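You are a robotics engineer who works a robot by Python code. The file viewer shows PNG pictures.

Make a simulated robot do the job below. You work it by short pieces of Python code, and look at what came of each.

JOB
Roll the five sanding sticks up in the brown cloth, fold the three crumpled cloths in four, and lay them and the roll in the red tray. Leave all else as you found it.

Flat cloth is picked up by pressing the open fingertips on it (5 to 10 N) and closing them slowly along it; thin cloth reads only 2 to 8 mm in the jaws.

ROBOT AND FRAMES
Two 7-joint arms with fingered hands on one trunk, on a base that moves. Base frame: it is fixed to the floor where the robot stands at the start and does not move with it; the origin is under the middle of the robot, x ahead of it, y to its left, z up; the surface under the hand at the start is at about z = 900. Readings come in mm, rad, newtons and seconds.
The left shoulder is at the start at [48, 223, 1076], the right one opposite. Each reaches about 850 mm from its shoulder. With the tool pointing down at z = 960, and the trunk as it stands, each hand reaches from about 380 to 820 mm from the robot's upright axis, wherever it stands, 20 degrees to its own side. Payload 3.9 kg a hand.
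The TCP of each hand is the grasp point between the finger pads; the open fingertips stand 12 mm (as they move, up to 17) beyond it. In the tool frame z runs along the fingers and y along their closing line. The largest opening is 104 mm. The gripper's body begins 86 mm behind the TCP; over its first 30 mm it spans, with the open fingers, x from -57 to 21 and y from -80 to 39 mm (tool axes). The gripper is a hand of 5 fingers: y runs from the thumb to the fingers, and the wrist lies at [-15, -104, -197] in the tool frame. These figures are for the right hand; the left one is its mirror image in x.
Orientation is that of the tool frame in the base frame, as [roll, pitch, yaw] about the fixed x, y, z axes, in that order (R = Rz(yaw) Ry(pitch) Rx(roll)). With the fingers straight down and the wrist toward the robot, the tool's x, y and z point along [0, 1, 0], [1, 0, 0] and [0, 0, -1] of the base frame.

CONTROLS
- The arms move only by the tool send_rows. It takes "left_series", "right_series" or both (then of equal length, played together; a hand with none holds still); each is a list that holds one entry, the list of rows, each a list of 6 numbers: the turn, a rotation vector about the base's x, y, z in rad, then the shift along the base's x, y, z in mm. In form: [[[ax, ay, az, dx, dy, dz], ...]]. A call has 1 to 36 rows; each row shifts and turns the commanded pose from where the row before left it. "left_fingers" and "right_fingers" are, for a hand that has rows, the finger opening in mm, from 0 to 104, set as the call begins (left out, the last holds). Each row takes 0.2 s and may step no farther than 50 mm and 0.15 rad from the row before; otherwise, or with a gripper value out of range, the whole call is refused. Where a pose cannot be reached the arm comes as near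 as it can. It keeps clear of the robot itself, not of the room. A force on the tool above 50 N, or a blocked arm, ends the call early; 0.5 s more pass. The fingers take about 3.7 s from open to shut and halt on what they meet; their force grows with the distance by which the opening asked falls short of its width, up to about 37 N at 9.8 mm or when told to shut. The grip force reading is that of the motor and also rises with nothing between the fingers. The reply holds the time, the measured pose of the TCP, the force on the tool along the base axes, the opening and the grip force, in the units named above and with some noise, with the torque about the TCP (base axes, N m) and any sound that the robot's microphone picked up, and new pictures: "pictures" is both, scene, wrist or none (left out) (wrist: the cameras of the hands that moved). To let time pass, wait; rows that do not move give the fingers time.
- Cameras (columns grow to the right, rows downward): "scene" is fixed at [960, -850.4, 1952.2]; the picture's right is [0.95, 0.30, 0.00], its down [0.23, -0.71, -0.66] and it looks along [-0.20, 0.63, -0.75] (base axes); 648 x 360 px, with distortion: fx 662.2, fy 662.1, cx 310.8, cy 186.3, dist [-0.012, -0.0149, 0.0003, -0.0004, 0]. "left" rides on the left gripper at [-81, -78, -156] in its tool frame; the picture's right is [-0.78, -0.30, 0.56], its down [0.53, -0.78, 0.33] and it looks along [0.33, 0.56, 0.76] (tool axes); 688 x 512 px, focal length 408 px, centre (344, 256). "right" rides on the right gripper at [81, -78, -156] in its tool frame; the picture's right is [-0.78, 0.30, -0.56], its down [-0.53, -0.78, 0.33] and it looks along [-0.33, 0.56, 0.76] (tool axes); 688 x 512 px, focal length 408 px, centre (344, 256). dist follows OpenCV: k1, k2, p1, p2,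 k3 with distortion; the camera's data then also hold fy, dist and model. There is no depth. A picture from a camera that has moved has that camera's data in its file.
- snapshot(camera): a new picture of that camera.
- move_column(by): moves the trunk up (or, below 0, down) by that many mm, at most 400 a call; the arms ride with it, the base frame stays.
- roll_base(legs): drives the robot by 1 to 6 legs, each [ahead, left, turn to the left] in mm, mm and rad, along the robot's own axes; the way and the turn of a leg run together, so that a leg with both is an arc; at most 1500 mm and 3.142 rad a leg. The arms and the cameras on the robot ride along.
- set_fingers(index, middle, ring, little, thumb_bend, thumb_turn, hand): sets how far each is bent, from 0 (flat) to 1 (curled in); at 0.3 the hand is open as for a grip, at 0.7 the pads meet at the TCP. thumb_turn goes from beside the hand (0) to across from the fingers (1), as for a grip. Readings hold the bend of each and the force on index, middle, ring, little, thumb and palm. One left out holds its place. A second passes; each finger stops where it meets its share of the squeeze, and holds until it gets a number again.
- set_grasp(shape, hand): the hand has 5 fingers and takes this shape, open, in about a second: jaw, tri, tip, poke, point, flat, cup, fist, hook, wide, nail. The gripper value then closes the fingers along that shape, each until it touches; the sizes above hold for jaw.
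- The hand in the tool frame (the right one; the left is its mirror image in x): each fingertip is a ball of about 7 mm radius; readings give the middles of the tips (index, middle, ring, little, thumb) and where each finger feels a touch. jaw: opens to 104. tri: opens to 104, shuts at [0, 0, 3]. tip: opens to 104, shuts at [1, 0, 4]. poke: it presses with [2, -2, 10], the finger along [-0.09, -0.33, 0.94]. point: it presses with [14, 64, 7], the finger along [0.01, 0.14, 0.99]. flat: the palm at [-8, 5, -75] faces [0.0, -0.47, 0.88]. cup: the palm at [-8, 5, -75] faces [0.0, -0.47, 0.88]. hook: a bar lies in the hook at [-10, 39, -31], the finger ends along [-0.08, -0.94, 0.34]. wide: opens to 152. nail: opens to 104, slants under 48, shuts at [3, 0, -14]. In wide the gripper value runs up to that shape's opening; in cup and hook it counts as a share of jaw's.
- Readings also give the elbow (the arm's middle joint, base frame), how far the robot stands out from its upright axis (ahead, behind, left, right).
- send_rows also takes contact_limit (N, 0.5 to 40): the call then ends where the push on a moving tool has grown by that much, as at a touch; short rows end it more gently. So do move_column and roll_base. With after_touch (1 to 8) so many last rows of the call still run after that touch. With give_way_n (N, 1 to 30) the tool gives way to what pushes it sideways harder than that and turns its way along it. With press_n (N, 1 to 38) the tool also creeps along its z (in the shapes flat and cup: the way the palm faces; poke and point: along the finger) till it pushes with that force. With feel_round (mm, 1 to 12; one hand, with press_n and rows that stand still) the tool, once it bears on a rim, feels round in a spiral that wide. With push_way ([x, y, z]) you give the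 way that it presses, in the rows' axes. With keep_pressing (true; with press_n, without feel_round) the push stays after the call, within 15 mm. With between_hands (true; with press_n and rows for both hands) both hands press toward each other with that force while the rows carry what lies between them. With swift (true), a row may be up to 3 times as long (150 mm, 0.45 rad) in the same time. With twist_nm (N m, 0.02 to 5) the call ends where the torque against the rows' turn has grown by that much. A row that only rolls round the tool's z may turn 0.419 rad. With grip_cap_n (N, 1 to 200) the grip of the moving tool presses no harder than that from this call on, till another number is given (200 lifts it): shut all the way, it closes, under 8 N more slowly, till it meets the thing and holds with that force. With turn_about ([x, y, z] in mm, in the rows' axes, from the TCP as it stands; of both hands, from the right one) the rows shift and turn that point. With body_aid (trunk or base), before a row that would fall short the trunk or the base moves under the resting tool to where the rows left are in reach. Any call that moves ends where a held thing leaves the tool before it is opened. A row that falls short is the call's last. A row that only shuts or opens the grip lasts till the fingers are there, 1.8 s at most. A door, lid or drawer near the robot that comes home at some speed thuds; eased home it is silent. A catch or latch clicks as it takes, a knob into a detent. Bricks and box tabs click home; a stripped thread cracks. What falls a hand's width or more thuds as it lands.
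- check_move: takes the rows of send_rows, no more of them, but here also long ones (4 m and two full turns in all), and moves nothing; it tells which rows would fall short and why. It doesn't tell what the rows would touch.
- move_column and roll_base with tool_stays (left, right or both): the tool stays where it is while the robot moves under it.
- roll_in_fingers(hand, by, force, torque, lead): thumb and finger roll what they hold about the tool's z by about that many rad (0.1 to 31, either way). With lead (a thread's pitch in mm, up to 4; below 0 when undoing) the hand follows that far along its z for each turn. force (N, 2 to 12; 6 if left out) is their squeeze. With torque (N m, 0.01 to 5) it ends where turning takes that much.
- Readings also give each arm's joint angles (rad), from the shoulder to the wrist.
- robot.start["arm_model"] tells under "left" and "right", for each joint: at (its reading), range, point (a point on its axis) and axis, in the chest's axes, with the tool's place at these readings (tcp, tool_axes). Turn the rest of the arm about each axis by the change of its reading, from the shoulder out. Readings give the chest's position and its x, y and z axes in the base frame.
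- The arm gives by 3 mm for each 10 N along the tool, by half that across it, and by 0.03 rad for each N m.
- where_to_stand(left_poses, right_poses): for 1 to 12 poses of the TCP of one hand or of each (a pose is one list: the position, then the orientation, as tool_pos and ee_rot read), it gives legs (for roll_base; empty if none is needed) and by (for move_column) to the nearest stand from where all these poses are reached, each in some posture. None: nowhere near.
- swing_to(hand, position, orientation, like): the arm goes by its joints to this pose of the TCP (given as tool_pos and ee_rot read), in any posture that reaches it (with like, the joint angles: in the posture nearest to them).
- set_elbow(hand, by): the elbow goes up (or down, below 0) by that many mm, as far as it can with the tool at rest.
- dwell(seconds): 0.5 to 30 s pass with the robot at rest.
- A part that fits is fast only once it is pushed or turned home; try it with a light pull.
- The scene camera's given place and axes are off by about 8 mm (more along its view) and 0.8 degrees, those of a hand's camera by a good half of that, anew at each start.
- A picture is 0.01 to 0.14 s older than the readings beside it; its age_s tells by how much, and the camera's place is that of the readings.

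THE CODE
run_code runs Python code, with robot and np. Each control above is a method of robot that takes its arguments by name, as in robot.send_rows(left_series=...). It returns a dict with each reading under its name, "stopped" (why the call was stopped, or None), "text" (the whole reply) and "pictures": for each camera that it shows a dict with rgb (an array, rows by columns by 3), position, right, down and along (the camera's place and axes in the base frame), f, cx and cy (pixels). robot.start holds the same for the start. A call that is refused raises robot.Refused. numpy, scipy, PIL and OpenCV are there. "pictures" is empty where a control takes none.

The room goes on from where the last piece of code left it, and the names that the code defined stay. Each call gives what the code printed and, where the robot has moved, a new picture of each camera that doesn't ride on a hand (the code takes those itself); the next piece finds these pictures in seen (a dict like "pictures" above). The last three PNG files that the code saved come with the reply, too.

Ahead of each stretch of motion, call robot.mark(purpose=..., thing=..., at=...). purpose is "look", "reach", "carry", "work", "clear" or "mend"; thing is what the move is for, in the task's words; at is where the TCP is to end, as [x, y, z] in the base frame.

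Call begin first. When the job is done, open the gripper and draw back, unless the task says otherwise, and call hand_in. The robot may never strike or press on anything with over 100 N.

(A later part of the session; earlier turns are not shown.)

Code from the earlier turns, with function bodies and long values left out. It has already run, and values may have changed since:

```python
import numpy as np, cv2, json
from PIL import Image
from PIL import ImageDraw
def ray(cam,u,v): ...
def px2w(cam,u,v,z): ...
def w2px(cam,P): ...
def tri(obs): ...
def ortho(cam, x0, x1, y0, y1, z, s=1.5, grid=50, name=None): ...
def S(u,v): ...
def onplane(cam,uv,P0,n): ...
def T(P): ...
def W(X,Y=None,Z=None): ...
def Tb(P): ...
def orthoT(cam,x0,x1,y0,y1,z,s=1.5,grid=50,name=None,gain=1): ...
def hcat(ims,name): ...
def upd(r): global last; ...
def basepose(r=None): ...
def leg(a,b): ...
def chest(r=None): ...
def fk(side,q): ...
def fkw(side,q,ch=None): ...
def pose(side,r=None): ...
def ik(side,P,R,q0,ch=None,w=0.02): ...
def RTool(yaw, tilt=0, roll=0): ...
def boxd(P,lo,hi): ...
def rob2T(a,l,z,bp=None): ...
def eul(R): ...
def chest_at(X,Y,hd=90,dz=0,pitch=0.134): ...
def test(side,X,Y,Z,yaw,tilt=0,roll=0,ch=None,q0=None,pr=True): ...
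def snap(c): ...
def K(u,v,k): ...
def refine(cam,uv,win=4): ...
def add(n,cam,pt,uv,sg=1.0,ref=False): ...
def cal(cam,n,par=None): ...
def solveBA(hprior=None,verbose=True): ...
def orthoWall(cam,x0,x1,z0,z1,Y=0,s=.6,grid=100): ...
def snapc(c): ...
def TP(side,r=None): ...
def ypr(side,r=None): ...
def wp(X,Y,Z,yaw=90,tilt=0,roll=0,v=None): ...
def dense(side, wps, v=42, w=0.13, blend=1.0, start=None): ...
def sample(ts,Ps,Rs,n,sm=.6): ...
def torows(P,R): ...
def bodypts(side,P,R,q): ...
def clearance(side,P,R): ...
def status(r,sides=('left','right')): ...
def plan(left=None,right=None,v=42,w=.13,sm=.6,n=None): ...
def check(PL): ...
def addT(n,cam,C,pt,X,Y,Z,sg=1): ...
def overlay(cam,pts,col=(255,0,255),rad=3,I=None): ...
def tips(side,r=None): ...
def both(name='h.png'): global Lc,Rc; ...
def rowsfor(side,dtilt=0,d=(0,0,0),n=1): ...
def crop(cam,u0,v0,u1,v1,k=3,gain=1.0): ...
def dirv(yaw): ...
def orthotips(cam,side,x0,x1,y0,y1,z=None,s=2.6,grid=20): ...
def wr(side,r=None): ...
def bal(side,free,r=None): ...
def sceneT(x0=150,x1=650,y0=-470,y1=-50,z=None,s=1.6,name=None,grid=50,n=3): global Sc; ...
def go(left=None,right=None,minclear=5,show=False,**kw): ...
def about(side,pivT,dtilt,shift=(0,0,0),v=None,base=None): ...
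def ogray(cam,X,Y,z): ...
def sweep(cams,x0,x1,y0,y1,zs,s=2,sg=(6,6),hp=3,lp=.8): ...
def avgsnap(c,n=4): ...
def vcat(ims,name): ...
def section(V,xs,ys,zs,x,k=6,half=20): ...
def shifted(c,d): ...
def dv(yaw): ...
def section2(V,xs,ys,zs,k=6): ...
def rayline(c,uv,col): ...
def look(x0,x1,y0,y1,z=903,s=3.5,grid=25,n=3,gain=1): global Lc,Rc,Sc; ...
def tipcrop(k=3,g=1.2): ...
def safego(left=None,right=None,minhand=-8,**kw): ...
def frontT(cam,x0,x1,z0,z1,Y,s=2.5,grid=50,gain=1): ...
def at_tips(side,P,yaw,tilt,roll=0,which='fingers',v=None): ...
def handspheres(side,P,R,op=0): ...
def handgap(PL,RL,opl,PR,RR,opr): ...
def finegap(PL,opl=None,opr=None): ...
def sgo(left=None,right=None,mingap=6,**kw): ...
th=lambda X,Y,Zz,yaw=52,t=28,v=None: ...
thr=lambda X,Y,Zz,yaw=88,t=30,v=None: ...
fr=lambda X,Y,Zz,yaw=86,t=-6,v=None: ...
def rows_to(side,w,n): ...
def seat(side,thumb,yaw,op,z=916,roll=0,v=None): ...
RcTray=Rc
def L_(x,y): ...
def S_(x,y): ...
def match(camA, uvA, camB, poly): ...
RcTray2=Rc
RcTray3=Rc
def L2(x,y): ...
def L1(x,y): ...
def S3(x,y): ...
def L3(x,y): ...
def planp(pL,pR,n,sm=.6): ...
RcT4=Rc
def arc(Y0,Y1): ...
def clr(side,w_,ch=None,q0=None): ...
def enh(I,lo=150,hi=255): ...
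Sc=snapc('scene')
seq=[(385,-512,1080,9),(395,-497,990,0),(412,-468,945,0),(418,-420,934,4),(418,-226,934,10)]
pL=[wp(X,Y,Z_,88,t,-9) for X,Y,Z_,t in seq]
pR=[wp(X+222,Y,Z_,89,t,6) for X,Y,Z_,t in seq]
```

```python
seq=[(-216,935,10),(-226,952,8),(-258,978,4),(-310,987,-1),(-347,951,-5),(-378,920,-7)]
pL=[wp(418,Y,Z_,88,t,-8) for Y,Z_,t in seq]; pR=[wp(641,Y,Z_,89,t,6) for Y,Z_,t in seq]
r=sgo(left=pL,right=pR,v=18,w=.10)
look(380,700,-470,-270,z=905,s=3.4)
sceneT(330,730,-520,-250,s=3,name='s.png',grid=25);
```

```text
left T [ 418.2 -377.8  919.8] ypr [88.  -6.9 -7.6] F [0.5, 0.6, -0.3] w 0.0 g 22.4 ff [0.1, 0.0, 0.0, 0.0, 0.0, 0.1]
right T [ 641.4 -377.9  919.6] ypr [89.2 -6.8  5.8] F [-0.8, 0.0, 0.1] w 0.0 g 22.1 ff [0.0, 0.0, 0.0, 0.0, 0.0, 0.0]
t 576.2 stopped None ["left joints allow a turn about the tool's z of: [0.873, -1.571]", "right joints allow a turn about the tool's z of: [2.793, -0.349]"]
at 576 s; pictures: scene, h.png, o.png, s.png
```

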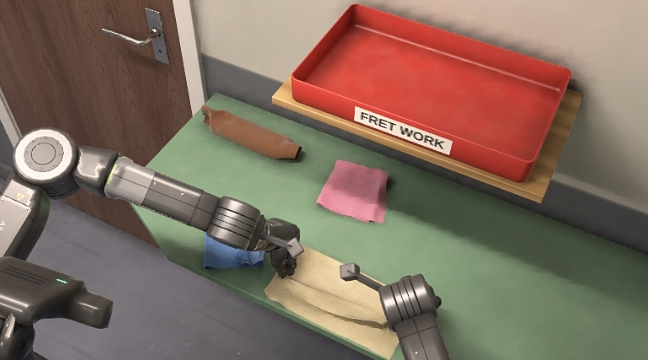

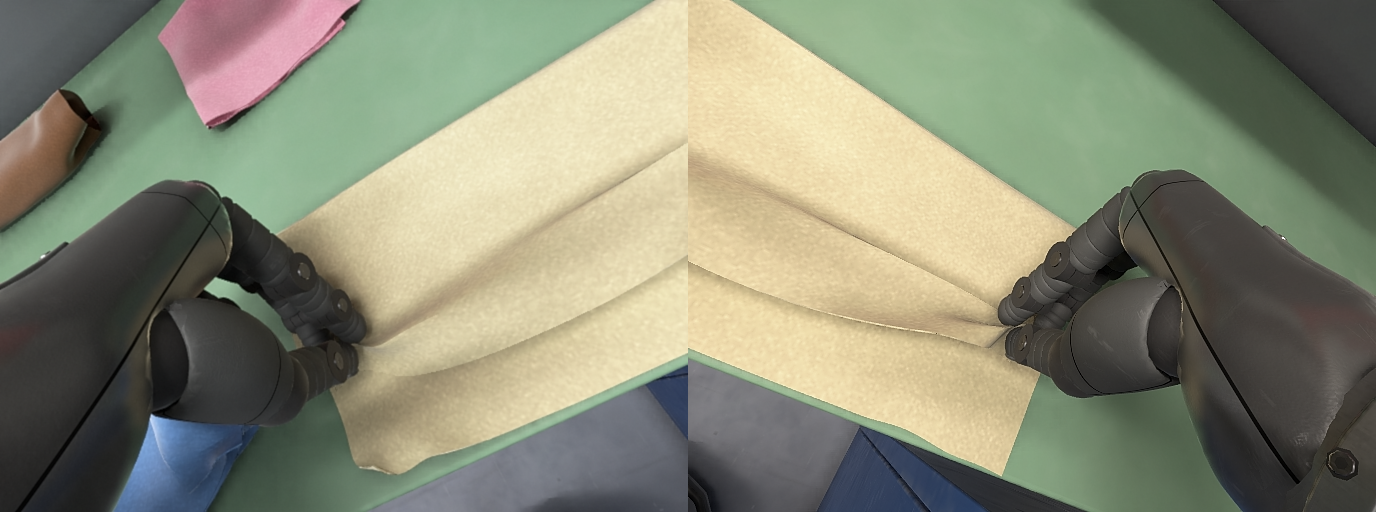

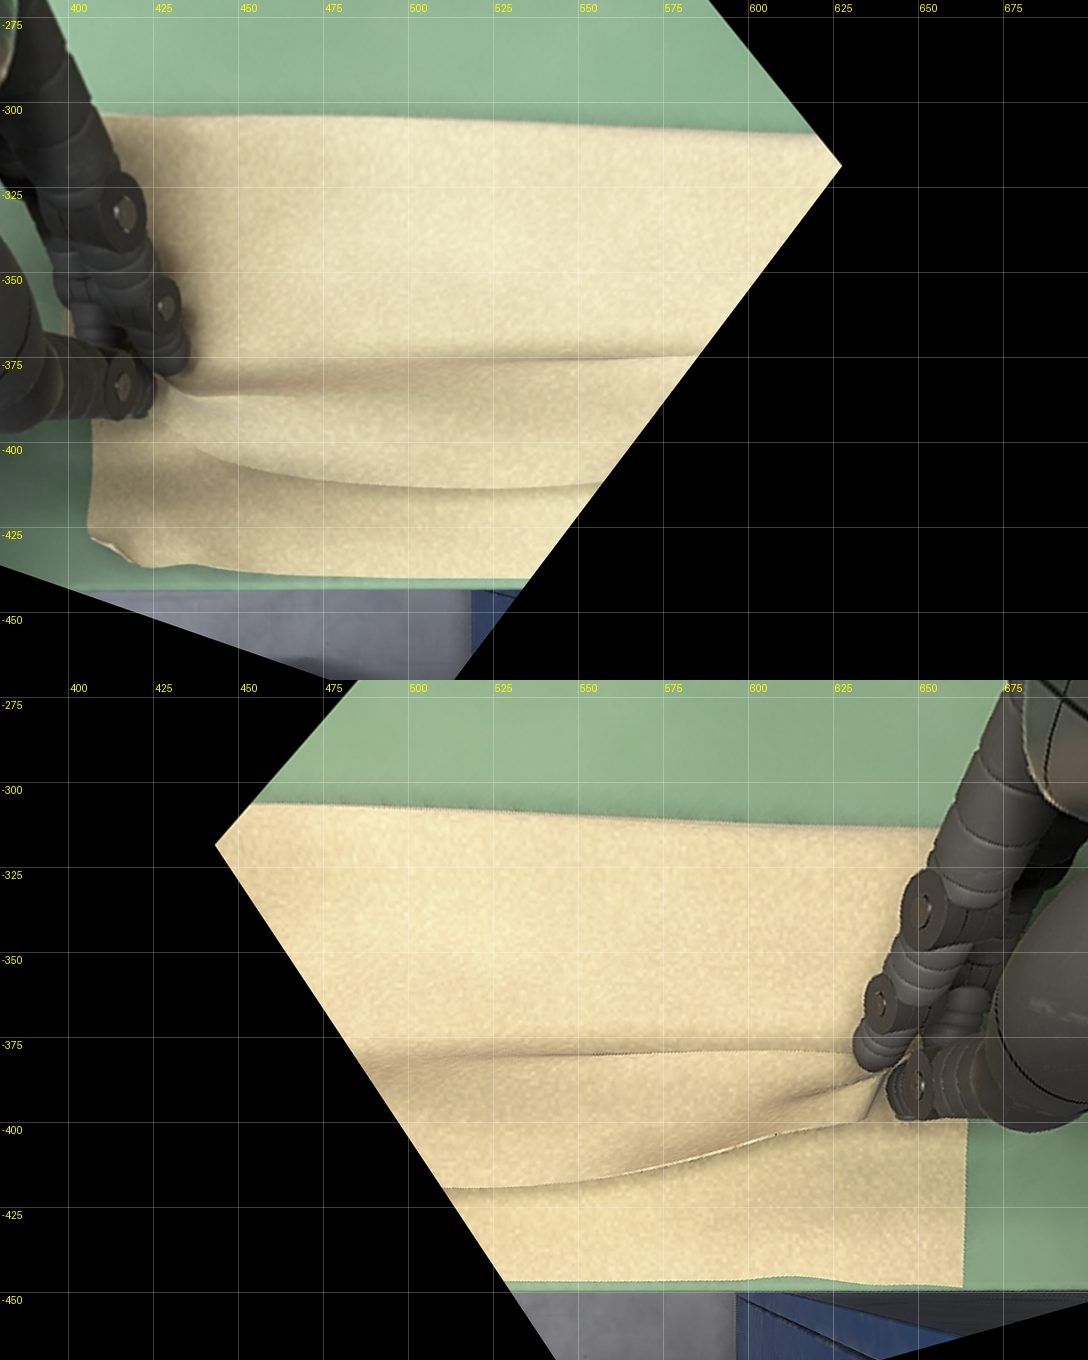

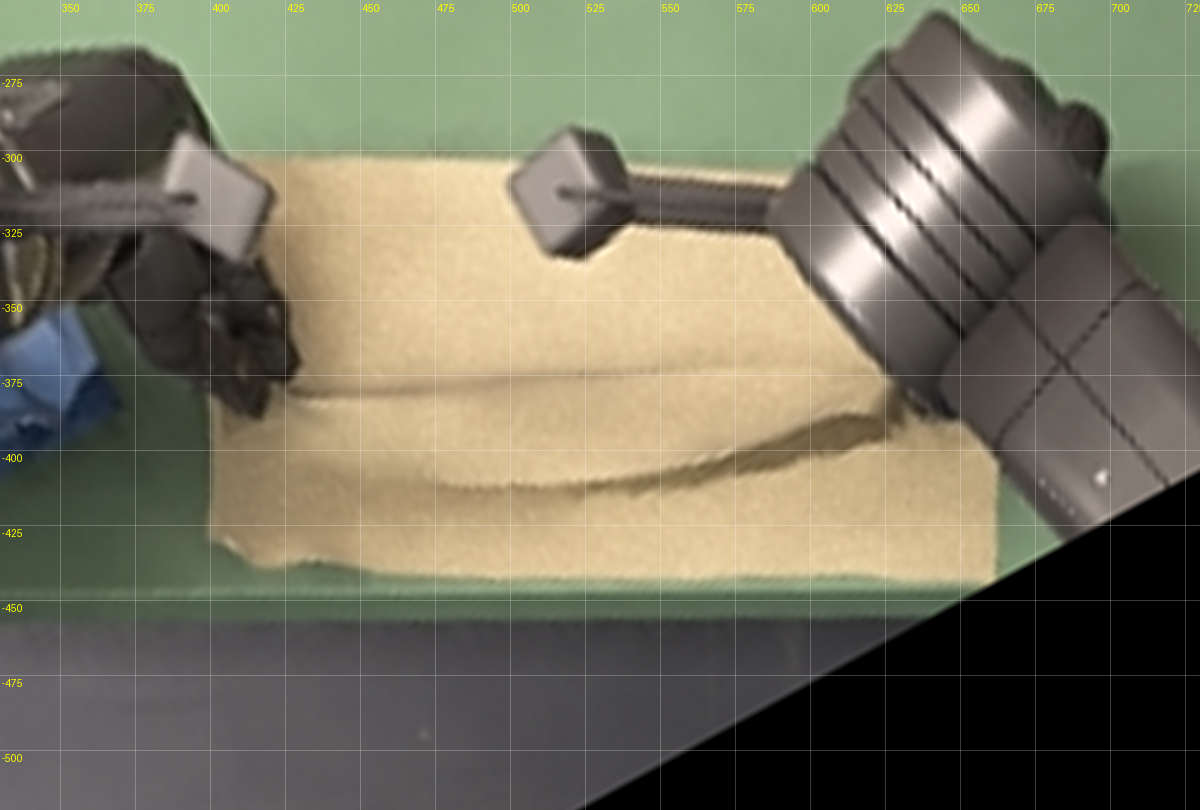

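```python
r=sgo(left=[wp(417,-399,921,88,-9,-8)],right=[wp(642,-400,921,89,-9,6)],n=5)
look(380,700,-470,-270,z=905,s=3.4)
sceneT(330,730,-520,-250,s=3,name='s.png',grid=25);
```

```text
left T [ 417.3 -399.   921.2] ypr [88.  -8.9 -8.1] F [0.8, 0.4, -0.6] w 0.0 g 22.3 ff [0.0, 0.0, 0.0, 0.1, 0.0, 0.1]
right T [ 642.1 -400.3  921.6] ypr [89.1 -8.8  6.2] F [-1.2, 0.6, 0.3] w 0.0 g 21.8 ff [0.1, 0.0, 0.0, 0.0, 0.0, 0.0]
t 577.8 stopped None ["left joints allow a turn about the tool's z of: [1.047, -1.571]", "right joints allow a turn about the tool's z of: [2.967, -0.349]"]
at 578 s; pictures: scene, h.png, o.png, s.png
```

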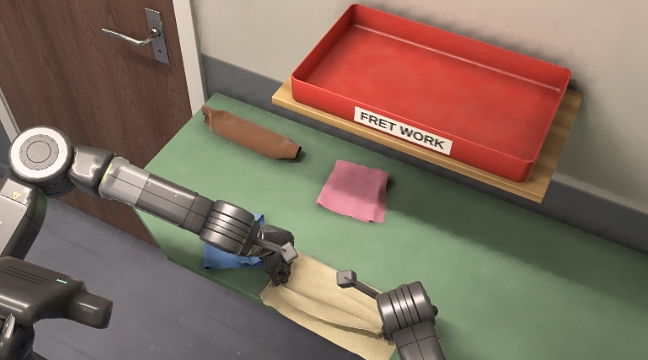

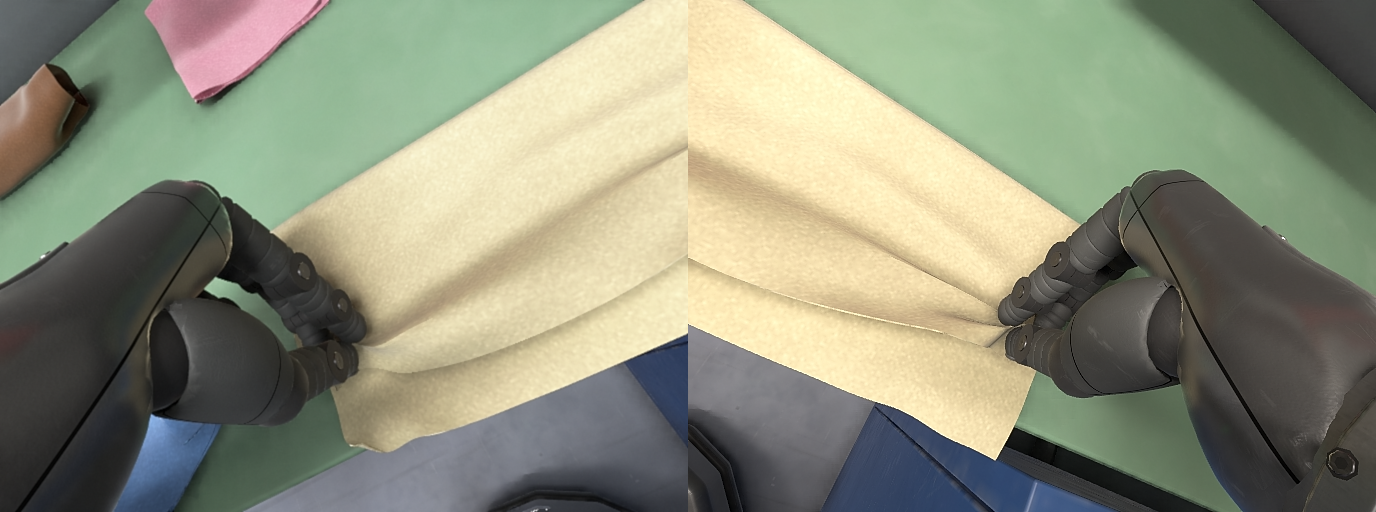

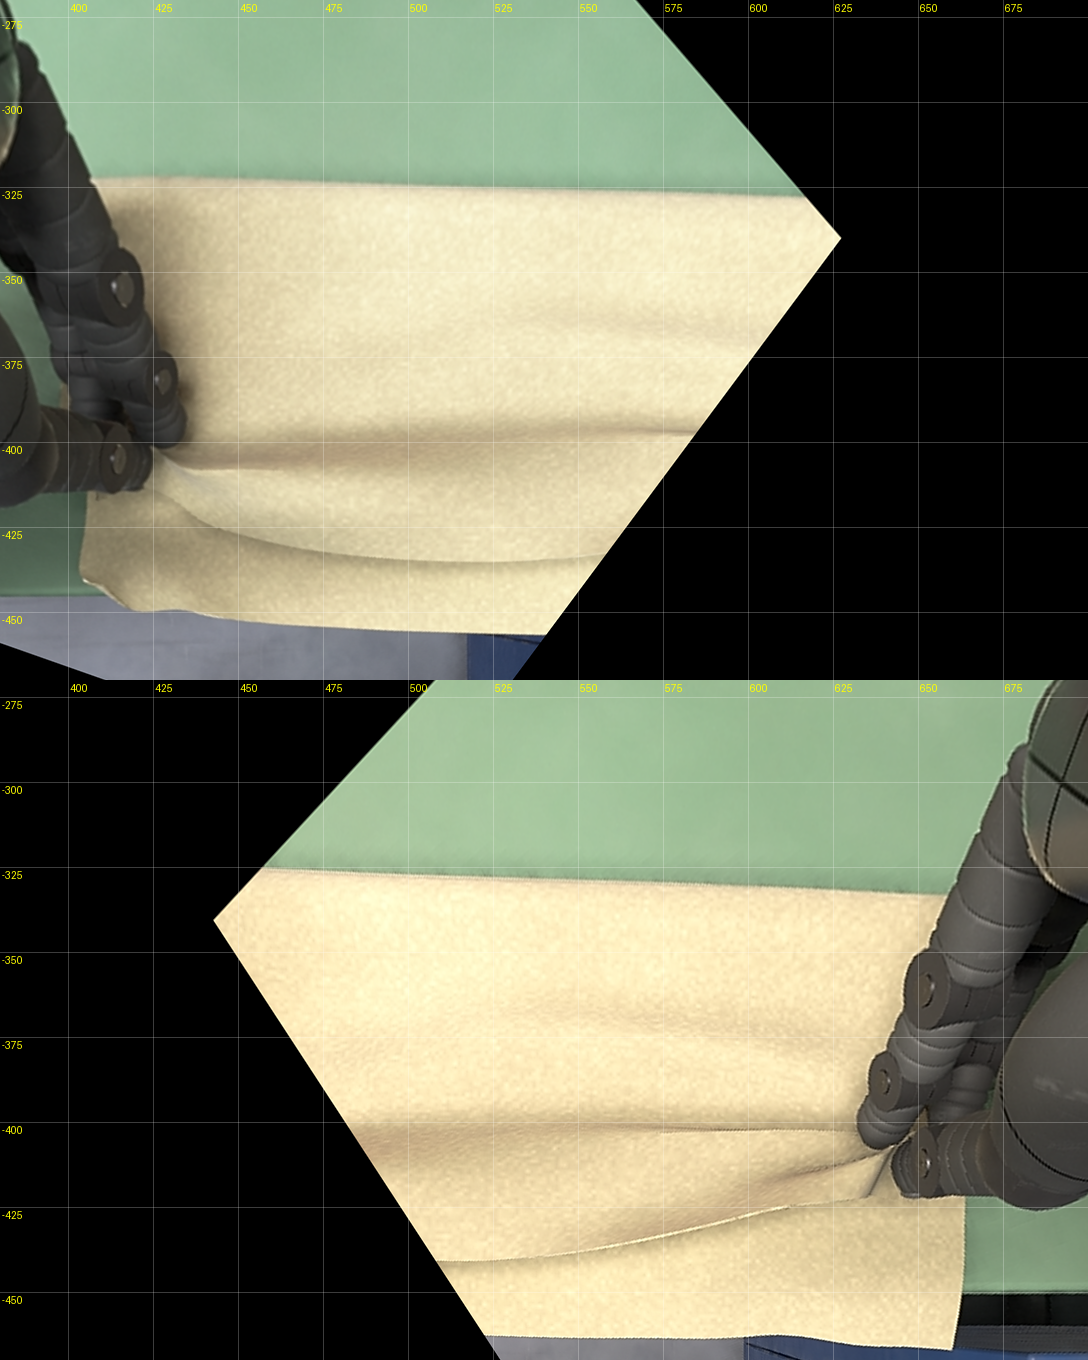

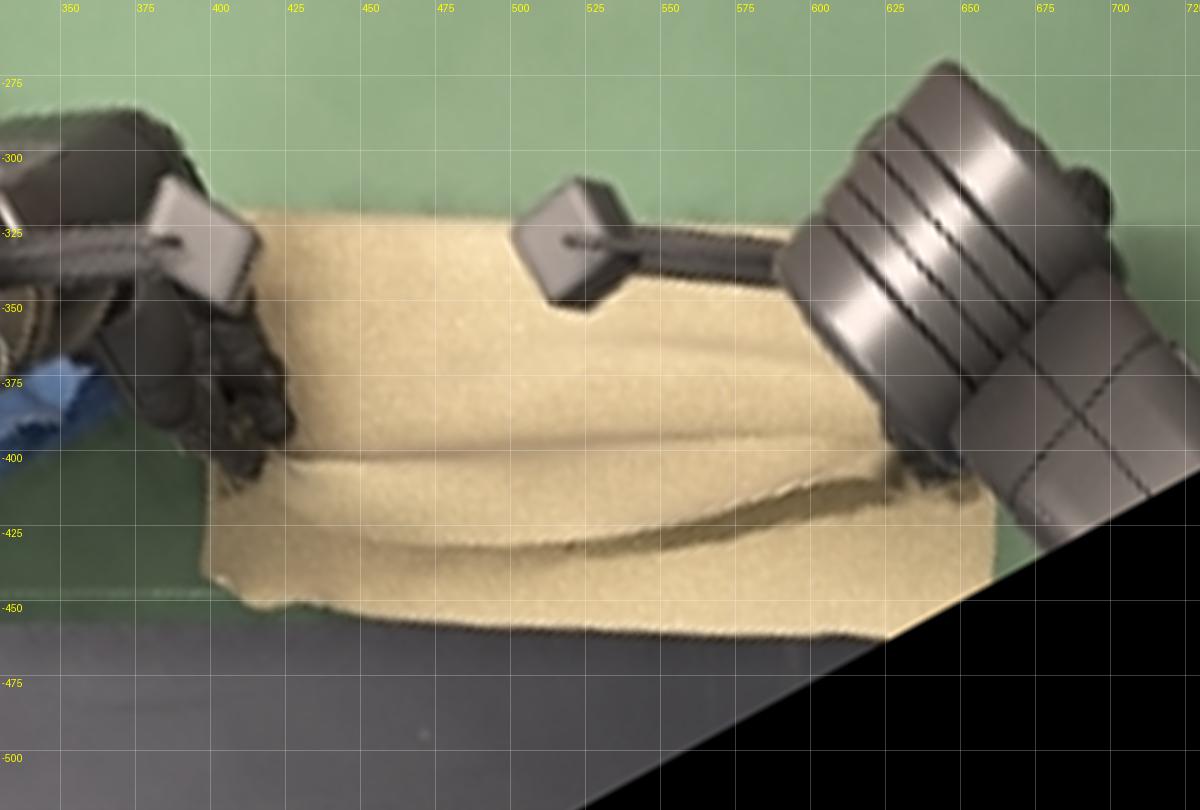

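```python
robot.mark(purpose='clear',thing='yellow cloth',at=W(415,-450,935).tolist())
r=sgo(left=[wp(417,-412,922,88,-9,-8)],right=[wp(642,-413,922,89,-9,6)],lf=34,rf=34,n=7,quiet=True)
r=sgo(left=[wp(416,-445,923,88,-9,-8),wp(412,-462,945,88,-4,-8)],right=[wp(643,-446,923,89,-9,6),wp(643,-462,945,89,-6,6)],v=14)
look(380,700,-490,-290,z=905,s=3.4)
sceneT(330,730,-520,-250,s=3,name='s.png',grid=25);
```

```text
left T [ 412.1 -461.7  945.5] ypr [88.1 -4.3 -7.9] F [-0.5, 0.8, -0.7] w 36.1 g 0.0 ff [0.0, 0.0, 0.0, 0.1, 0.0, 0.0]
right T [ 643.1 -461.8  944.6] ypr [89.2 -6.   5.7] F [0.1, 0.2, -0.1] w 36.4 g 0.0 ff [0.0, 0.0, 0.0, 0.1, 0.1, 0.0]
t 581.9 stopped None ["left joints allow a turn about the tool's z of: [1.222, -5.585]", "right joints allow a turn about the tool's z of: [5.585, -0.524]"]
at 582 s; pictures: scene, h.png, o.png, s.png
```

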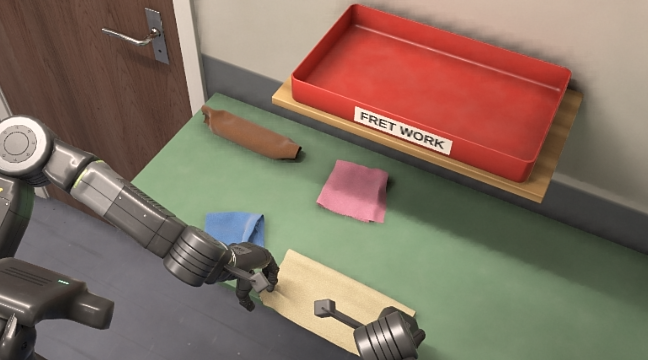

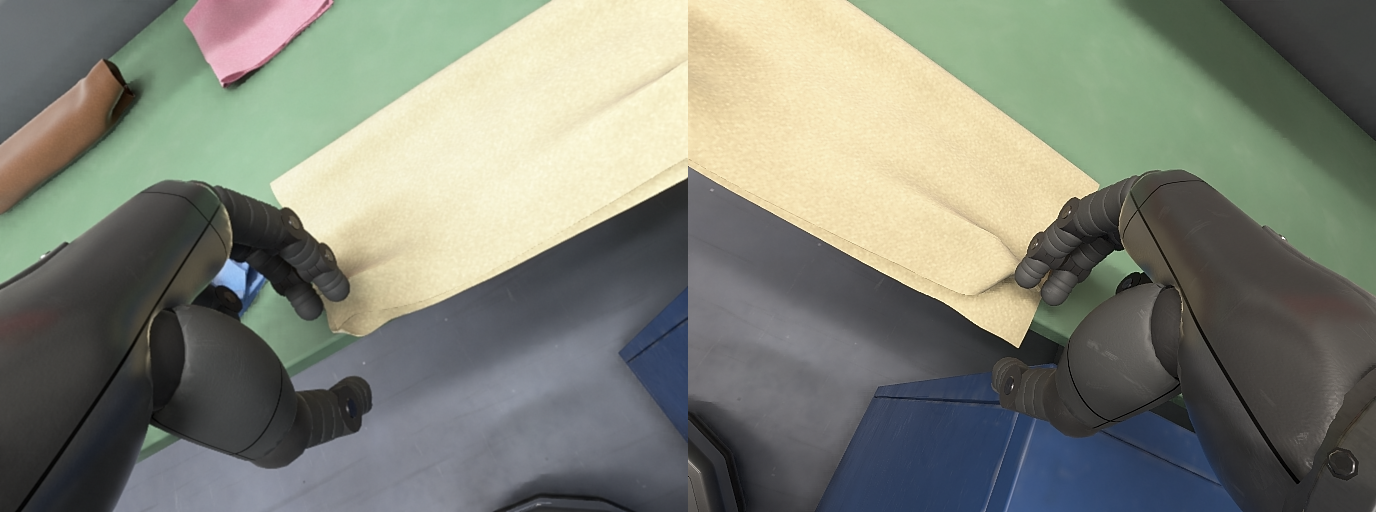

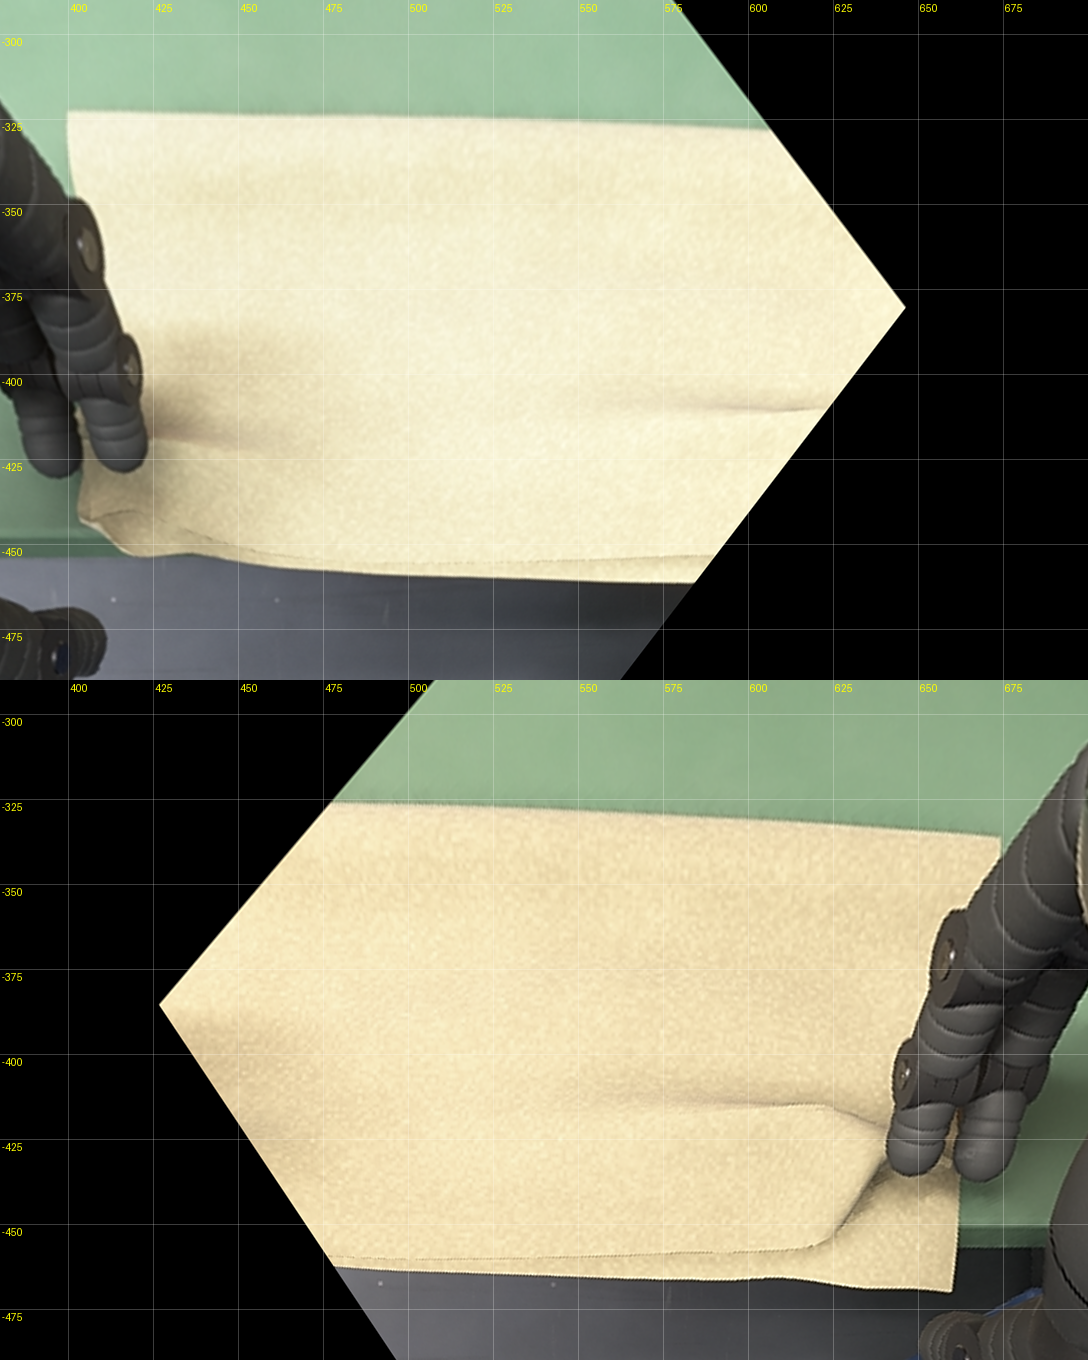

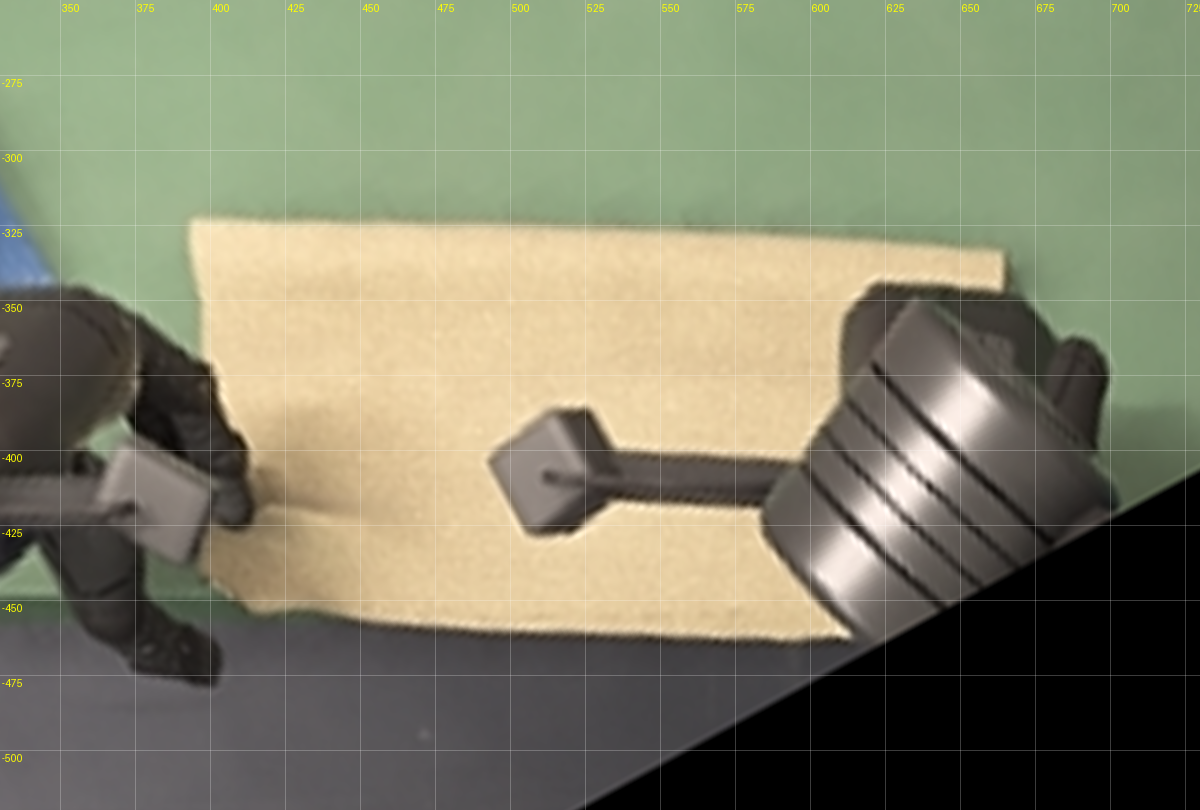

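```python
pL=[wp(380,-475,985,80,2,-5),wp(270,-450,1020,55,12,0)]; pR=[wp(615,-450,965,70,-3,3),wp(560,-415,965,30,0,0)]
go(left=pL,right=pR,dry=True)
robot.mark(purpose='reach',thing='yellow cloth',at=W(531,-392,916).tolist())
r=sgo(left=pL,right=pR,rf=40,v=32,w=.12)
Rc=cal(avgsnap('right',2),'right'); Rc=cal(avgsnap('right',8),'right'); Lc=cal(avgsnap('left',6),'left')
hcat([Image.fromarray(Lc['rgb']),Image.fromarray(Rc['rgb'])],'h.png')
hcat([orthoT(Rc,560,700,-480,-320,905,s=6,grid=10),orthoT(Lc,560,700,-480,-320,905,s=6,grid=10)],'o.png')
```

```text
left rows 11 near {} ikerr 0.0 q [ 2.31  0.84 -1.83  2.24 -1.82  0.9  -2.15]
right rows 11 near {'wallbox': (25, 'elbow', 1)} ikerr 0.0 q [ 2.14  0.68 -1.83  1.97 -1.75  1.88 -0.92]
hands apart (40, 'cam', 'cam', 1)
every row is in reach
left fingertips at the last pose, as now bent (base frame): [[577.0, -233.0, 1022.0], [565.0, -220.0, 1022.0], [523.0, -238.0, 1072.0], [513.0, -233.0, 1078.0], [537.0, -260.0, 1011.0]]
right fingertips at the last pose, as now bent (base frame): [[865.0, -248.0, 962.0], [871.0, -264.0, 963.0], [846.0, -289.0, 1022.0], [849.0, -300.0, 1028.0], [820.0, -272.0, 963.0]]
left T [ 270.3 -450.2 1019.8] ypr [54.9 12.1  0.2] F [-0.8, 0.7, -1.1] w 36.1 g 0.1 ff [0.0, 0.1, 0.0, 0.1, 0.1, 0.1]
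right T [ 559.2 -414.7  965.2] ypr [30.1  0.3  0.1] F [0.3, 0.2, 0.0] w 41.1 g 0.0 ff [0.0, 0.1, 0.0, 0.0, 0.1, 0.0]
t 585.3 stopped None ["left joints allow a turn about the tool's z of: [0.349, -5.76]", "right joints allow a turn about the tool's z of: [4.363, -1.745]"]
at 585 s; pictures: scene, h.png, o.png
```

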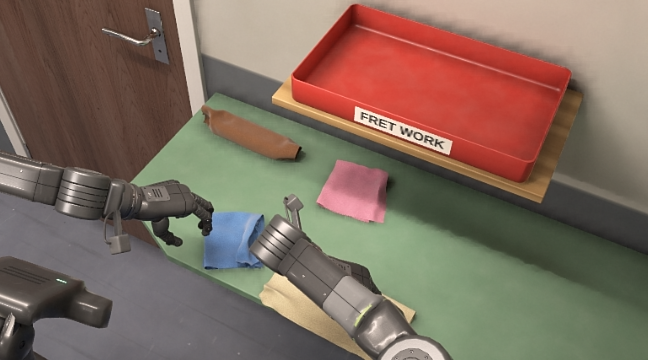

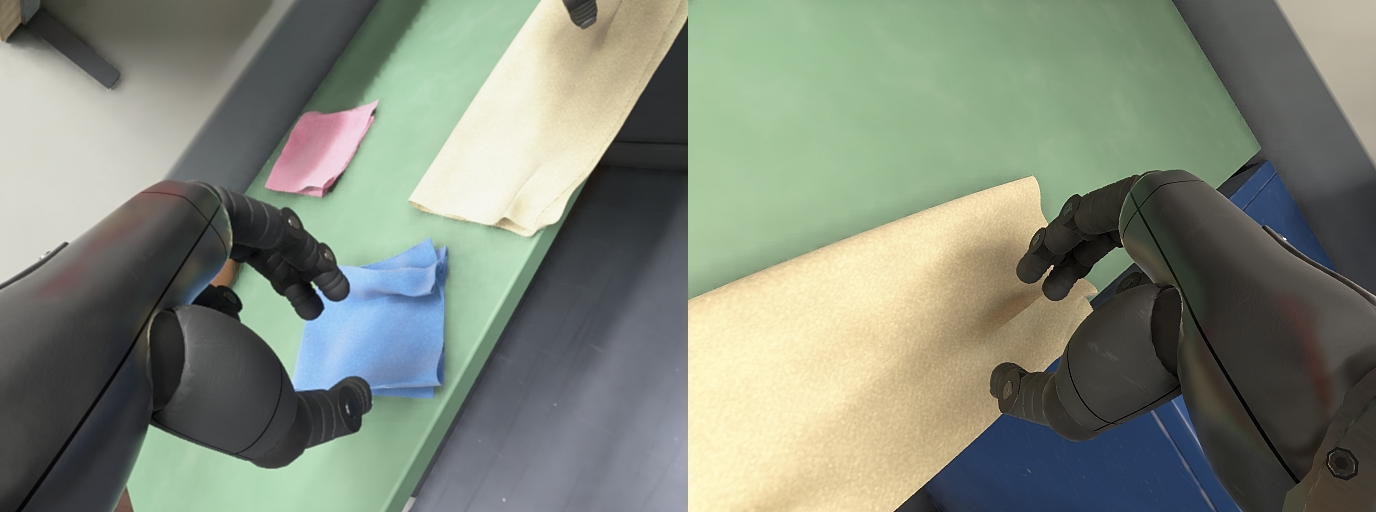

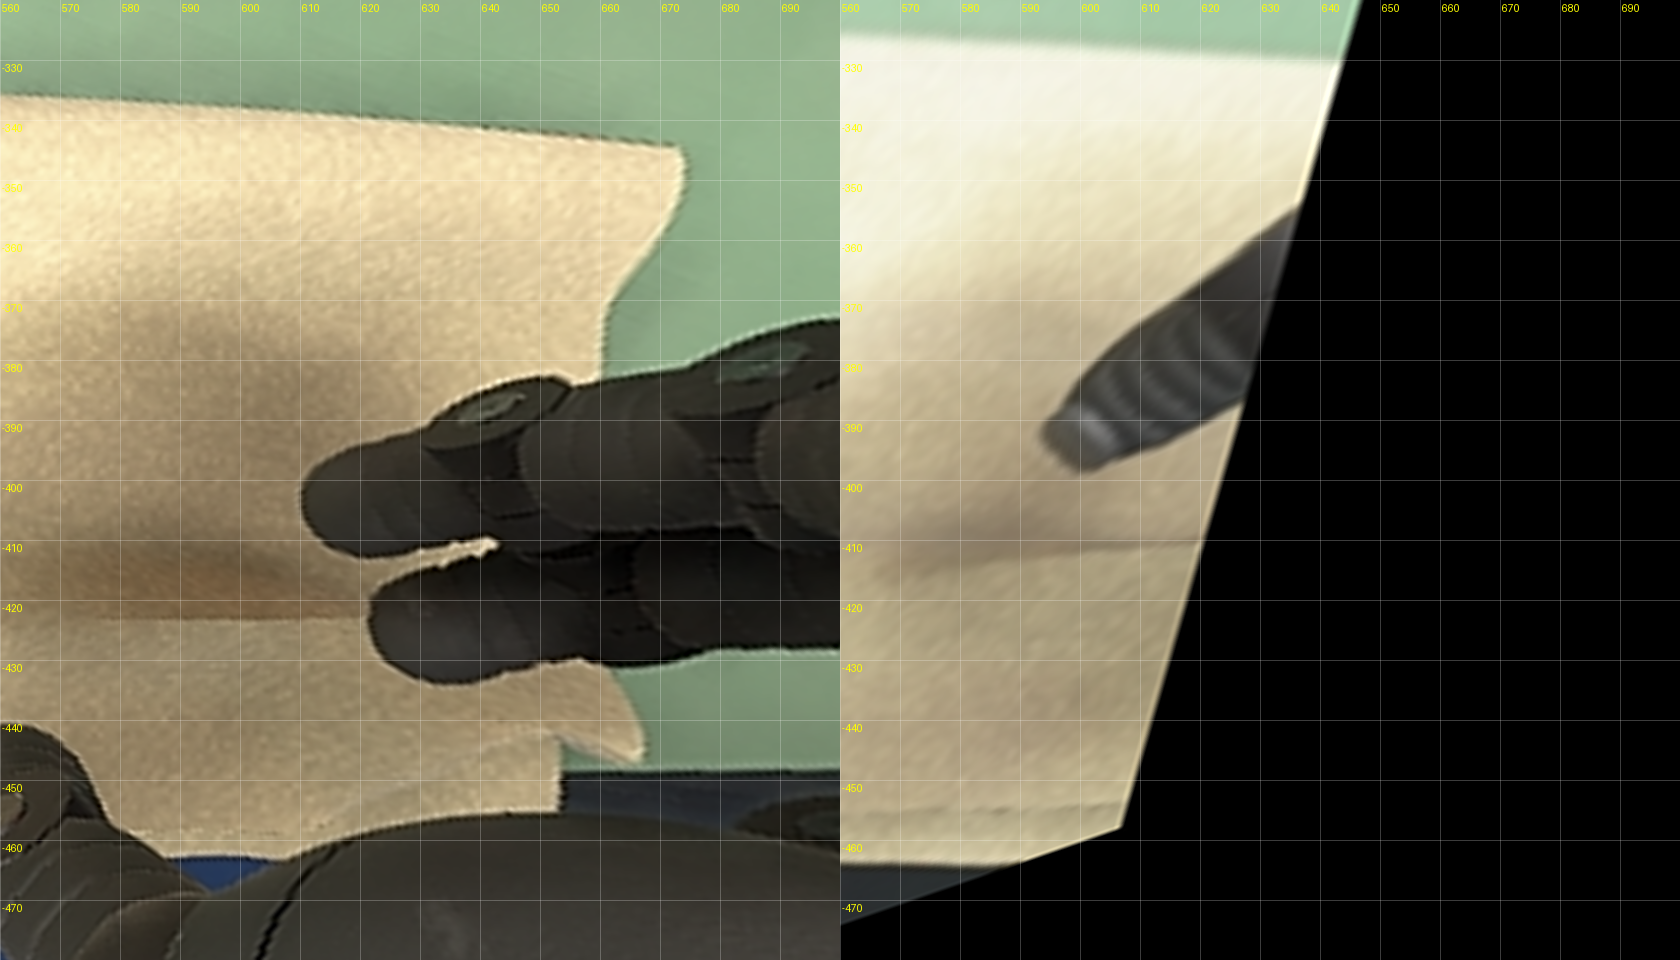

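```python
cs=[snapc('scene') for _ in range(8)]; Sc=cs[0]; Sc['rgb']=np.mean([a['rgb'] for a in cs],0).astype(np.uint8)
def gridimg(c,box,k,g=1.0,step=20):
    I=crop(c,*box,k,g); d=ImageDraw.Draw(I,'RGBA')
    for u in range((box[0]//step+1)*step,box[2],step): d.line([((u-box[0]+.5)*k,0),((u-box[0]+.5)*k,I.size[1])],fill=(255,255,255,50)); d.text(((u-box[0])*k+3,2),str(u),fill='yellow')
    for v in range((box[1]//step+1)*step,box[3],step): d.line([(0,(v-box[1]+.5)*k),(I.size[0],(v-box[1]+.5)*k)],fill=(255,255,255,50)); d.text((2,(v-box[1])*k+3),str(v),fill='yellow')
    return I
gridimg(Sc,(260,0,600,210),5).save('a.png')
hcat([gridimg(RcTray3,(190,40,500,260),3),gridimg(RcTray2,(40,40,340,300),3)],'b.png')
hcat([gridimg(RcTray,(0,0,380,300),2.6),gridimg(RcT4,(380,30,580,200),4)],'c.png')
```

```text
at 585 s; pictures: a.png, b.png, c.png
```

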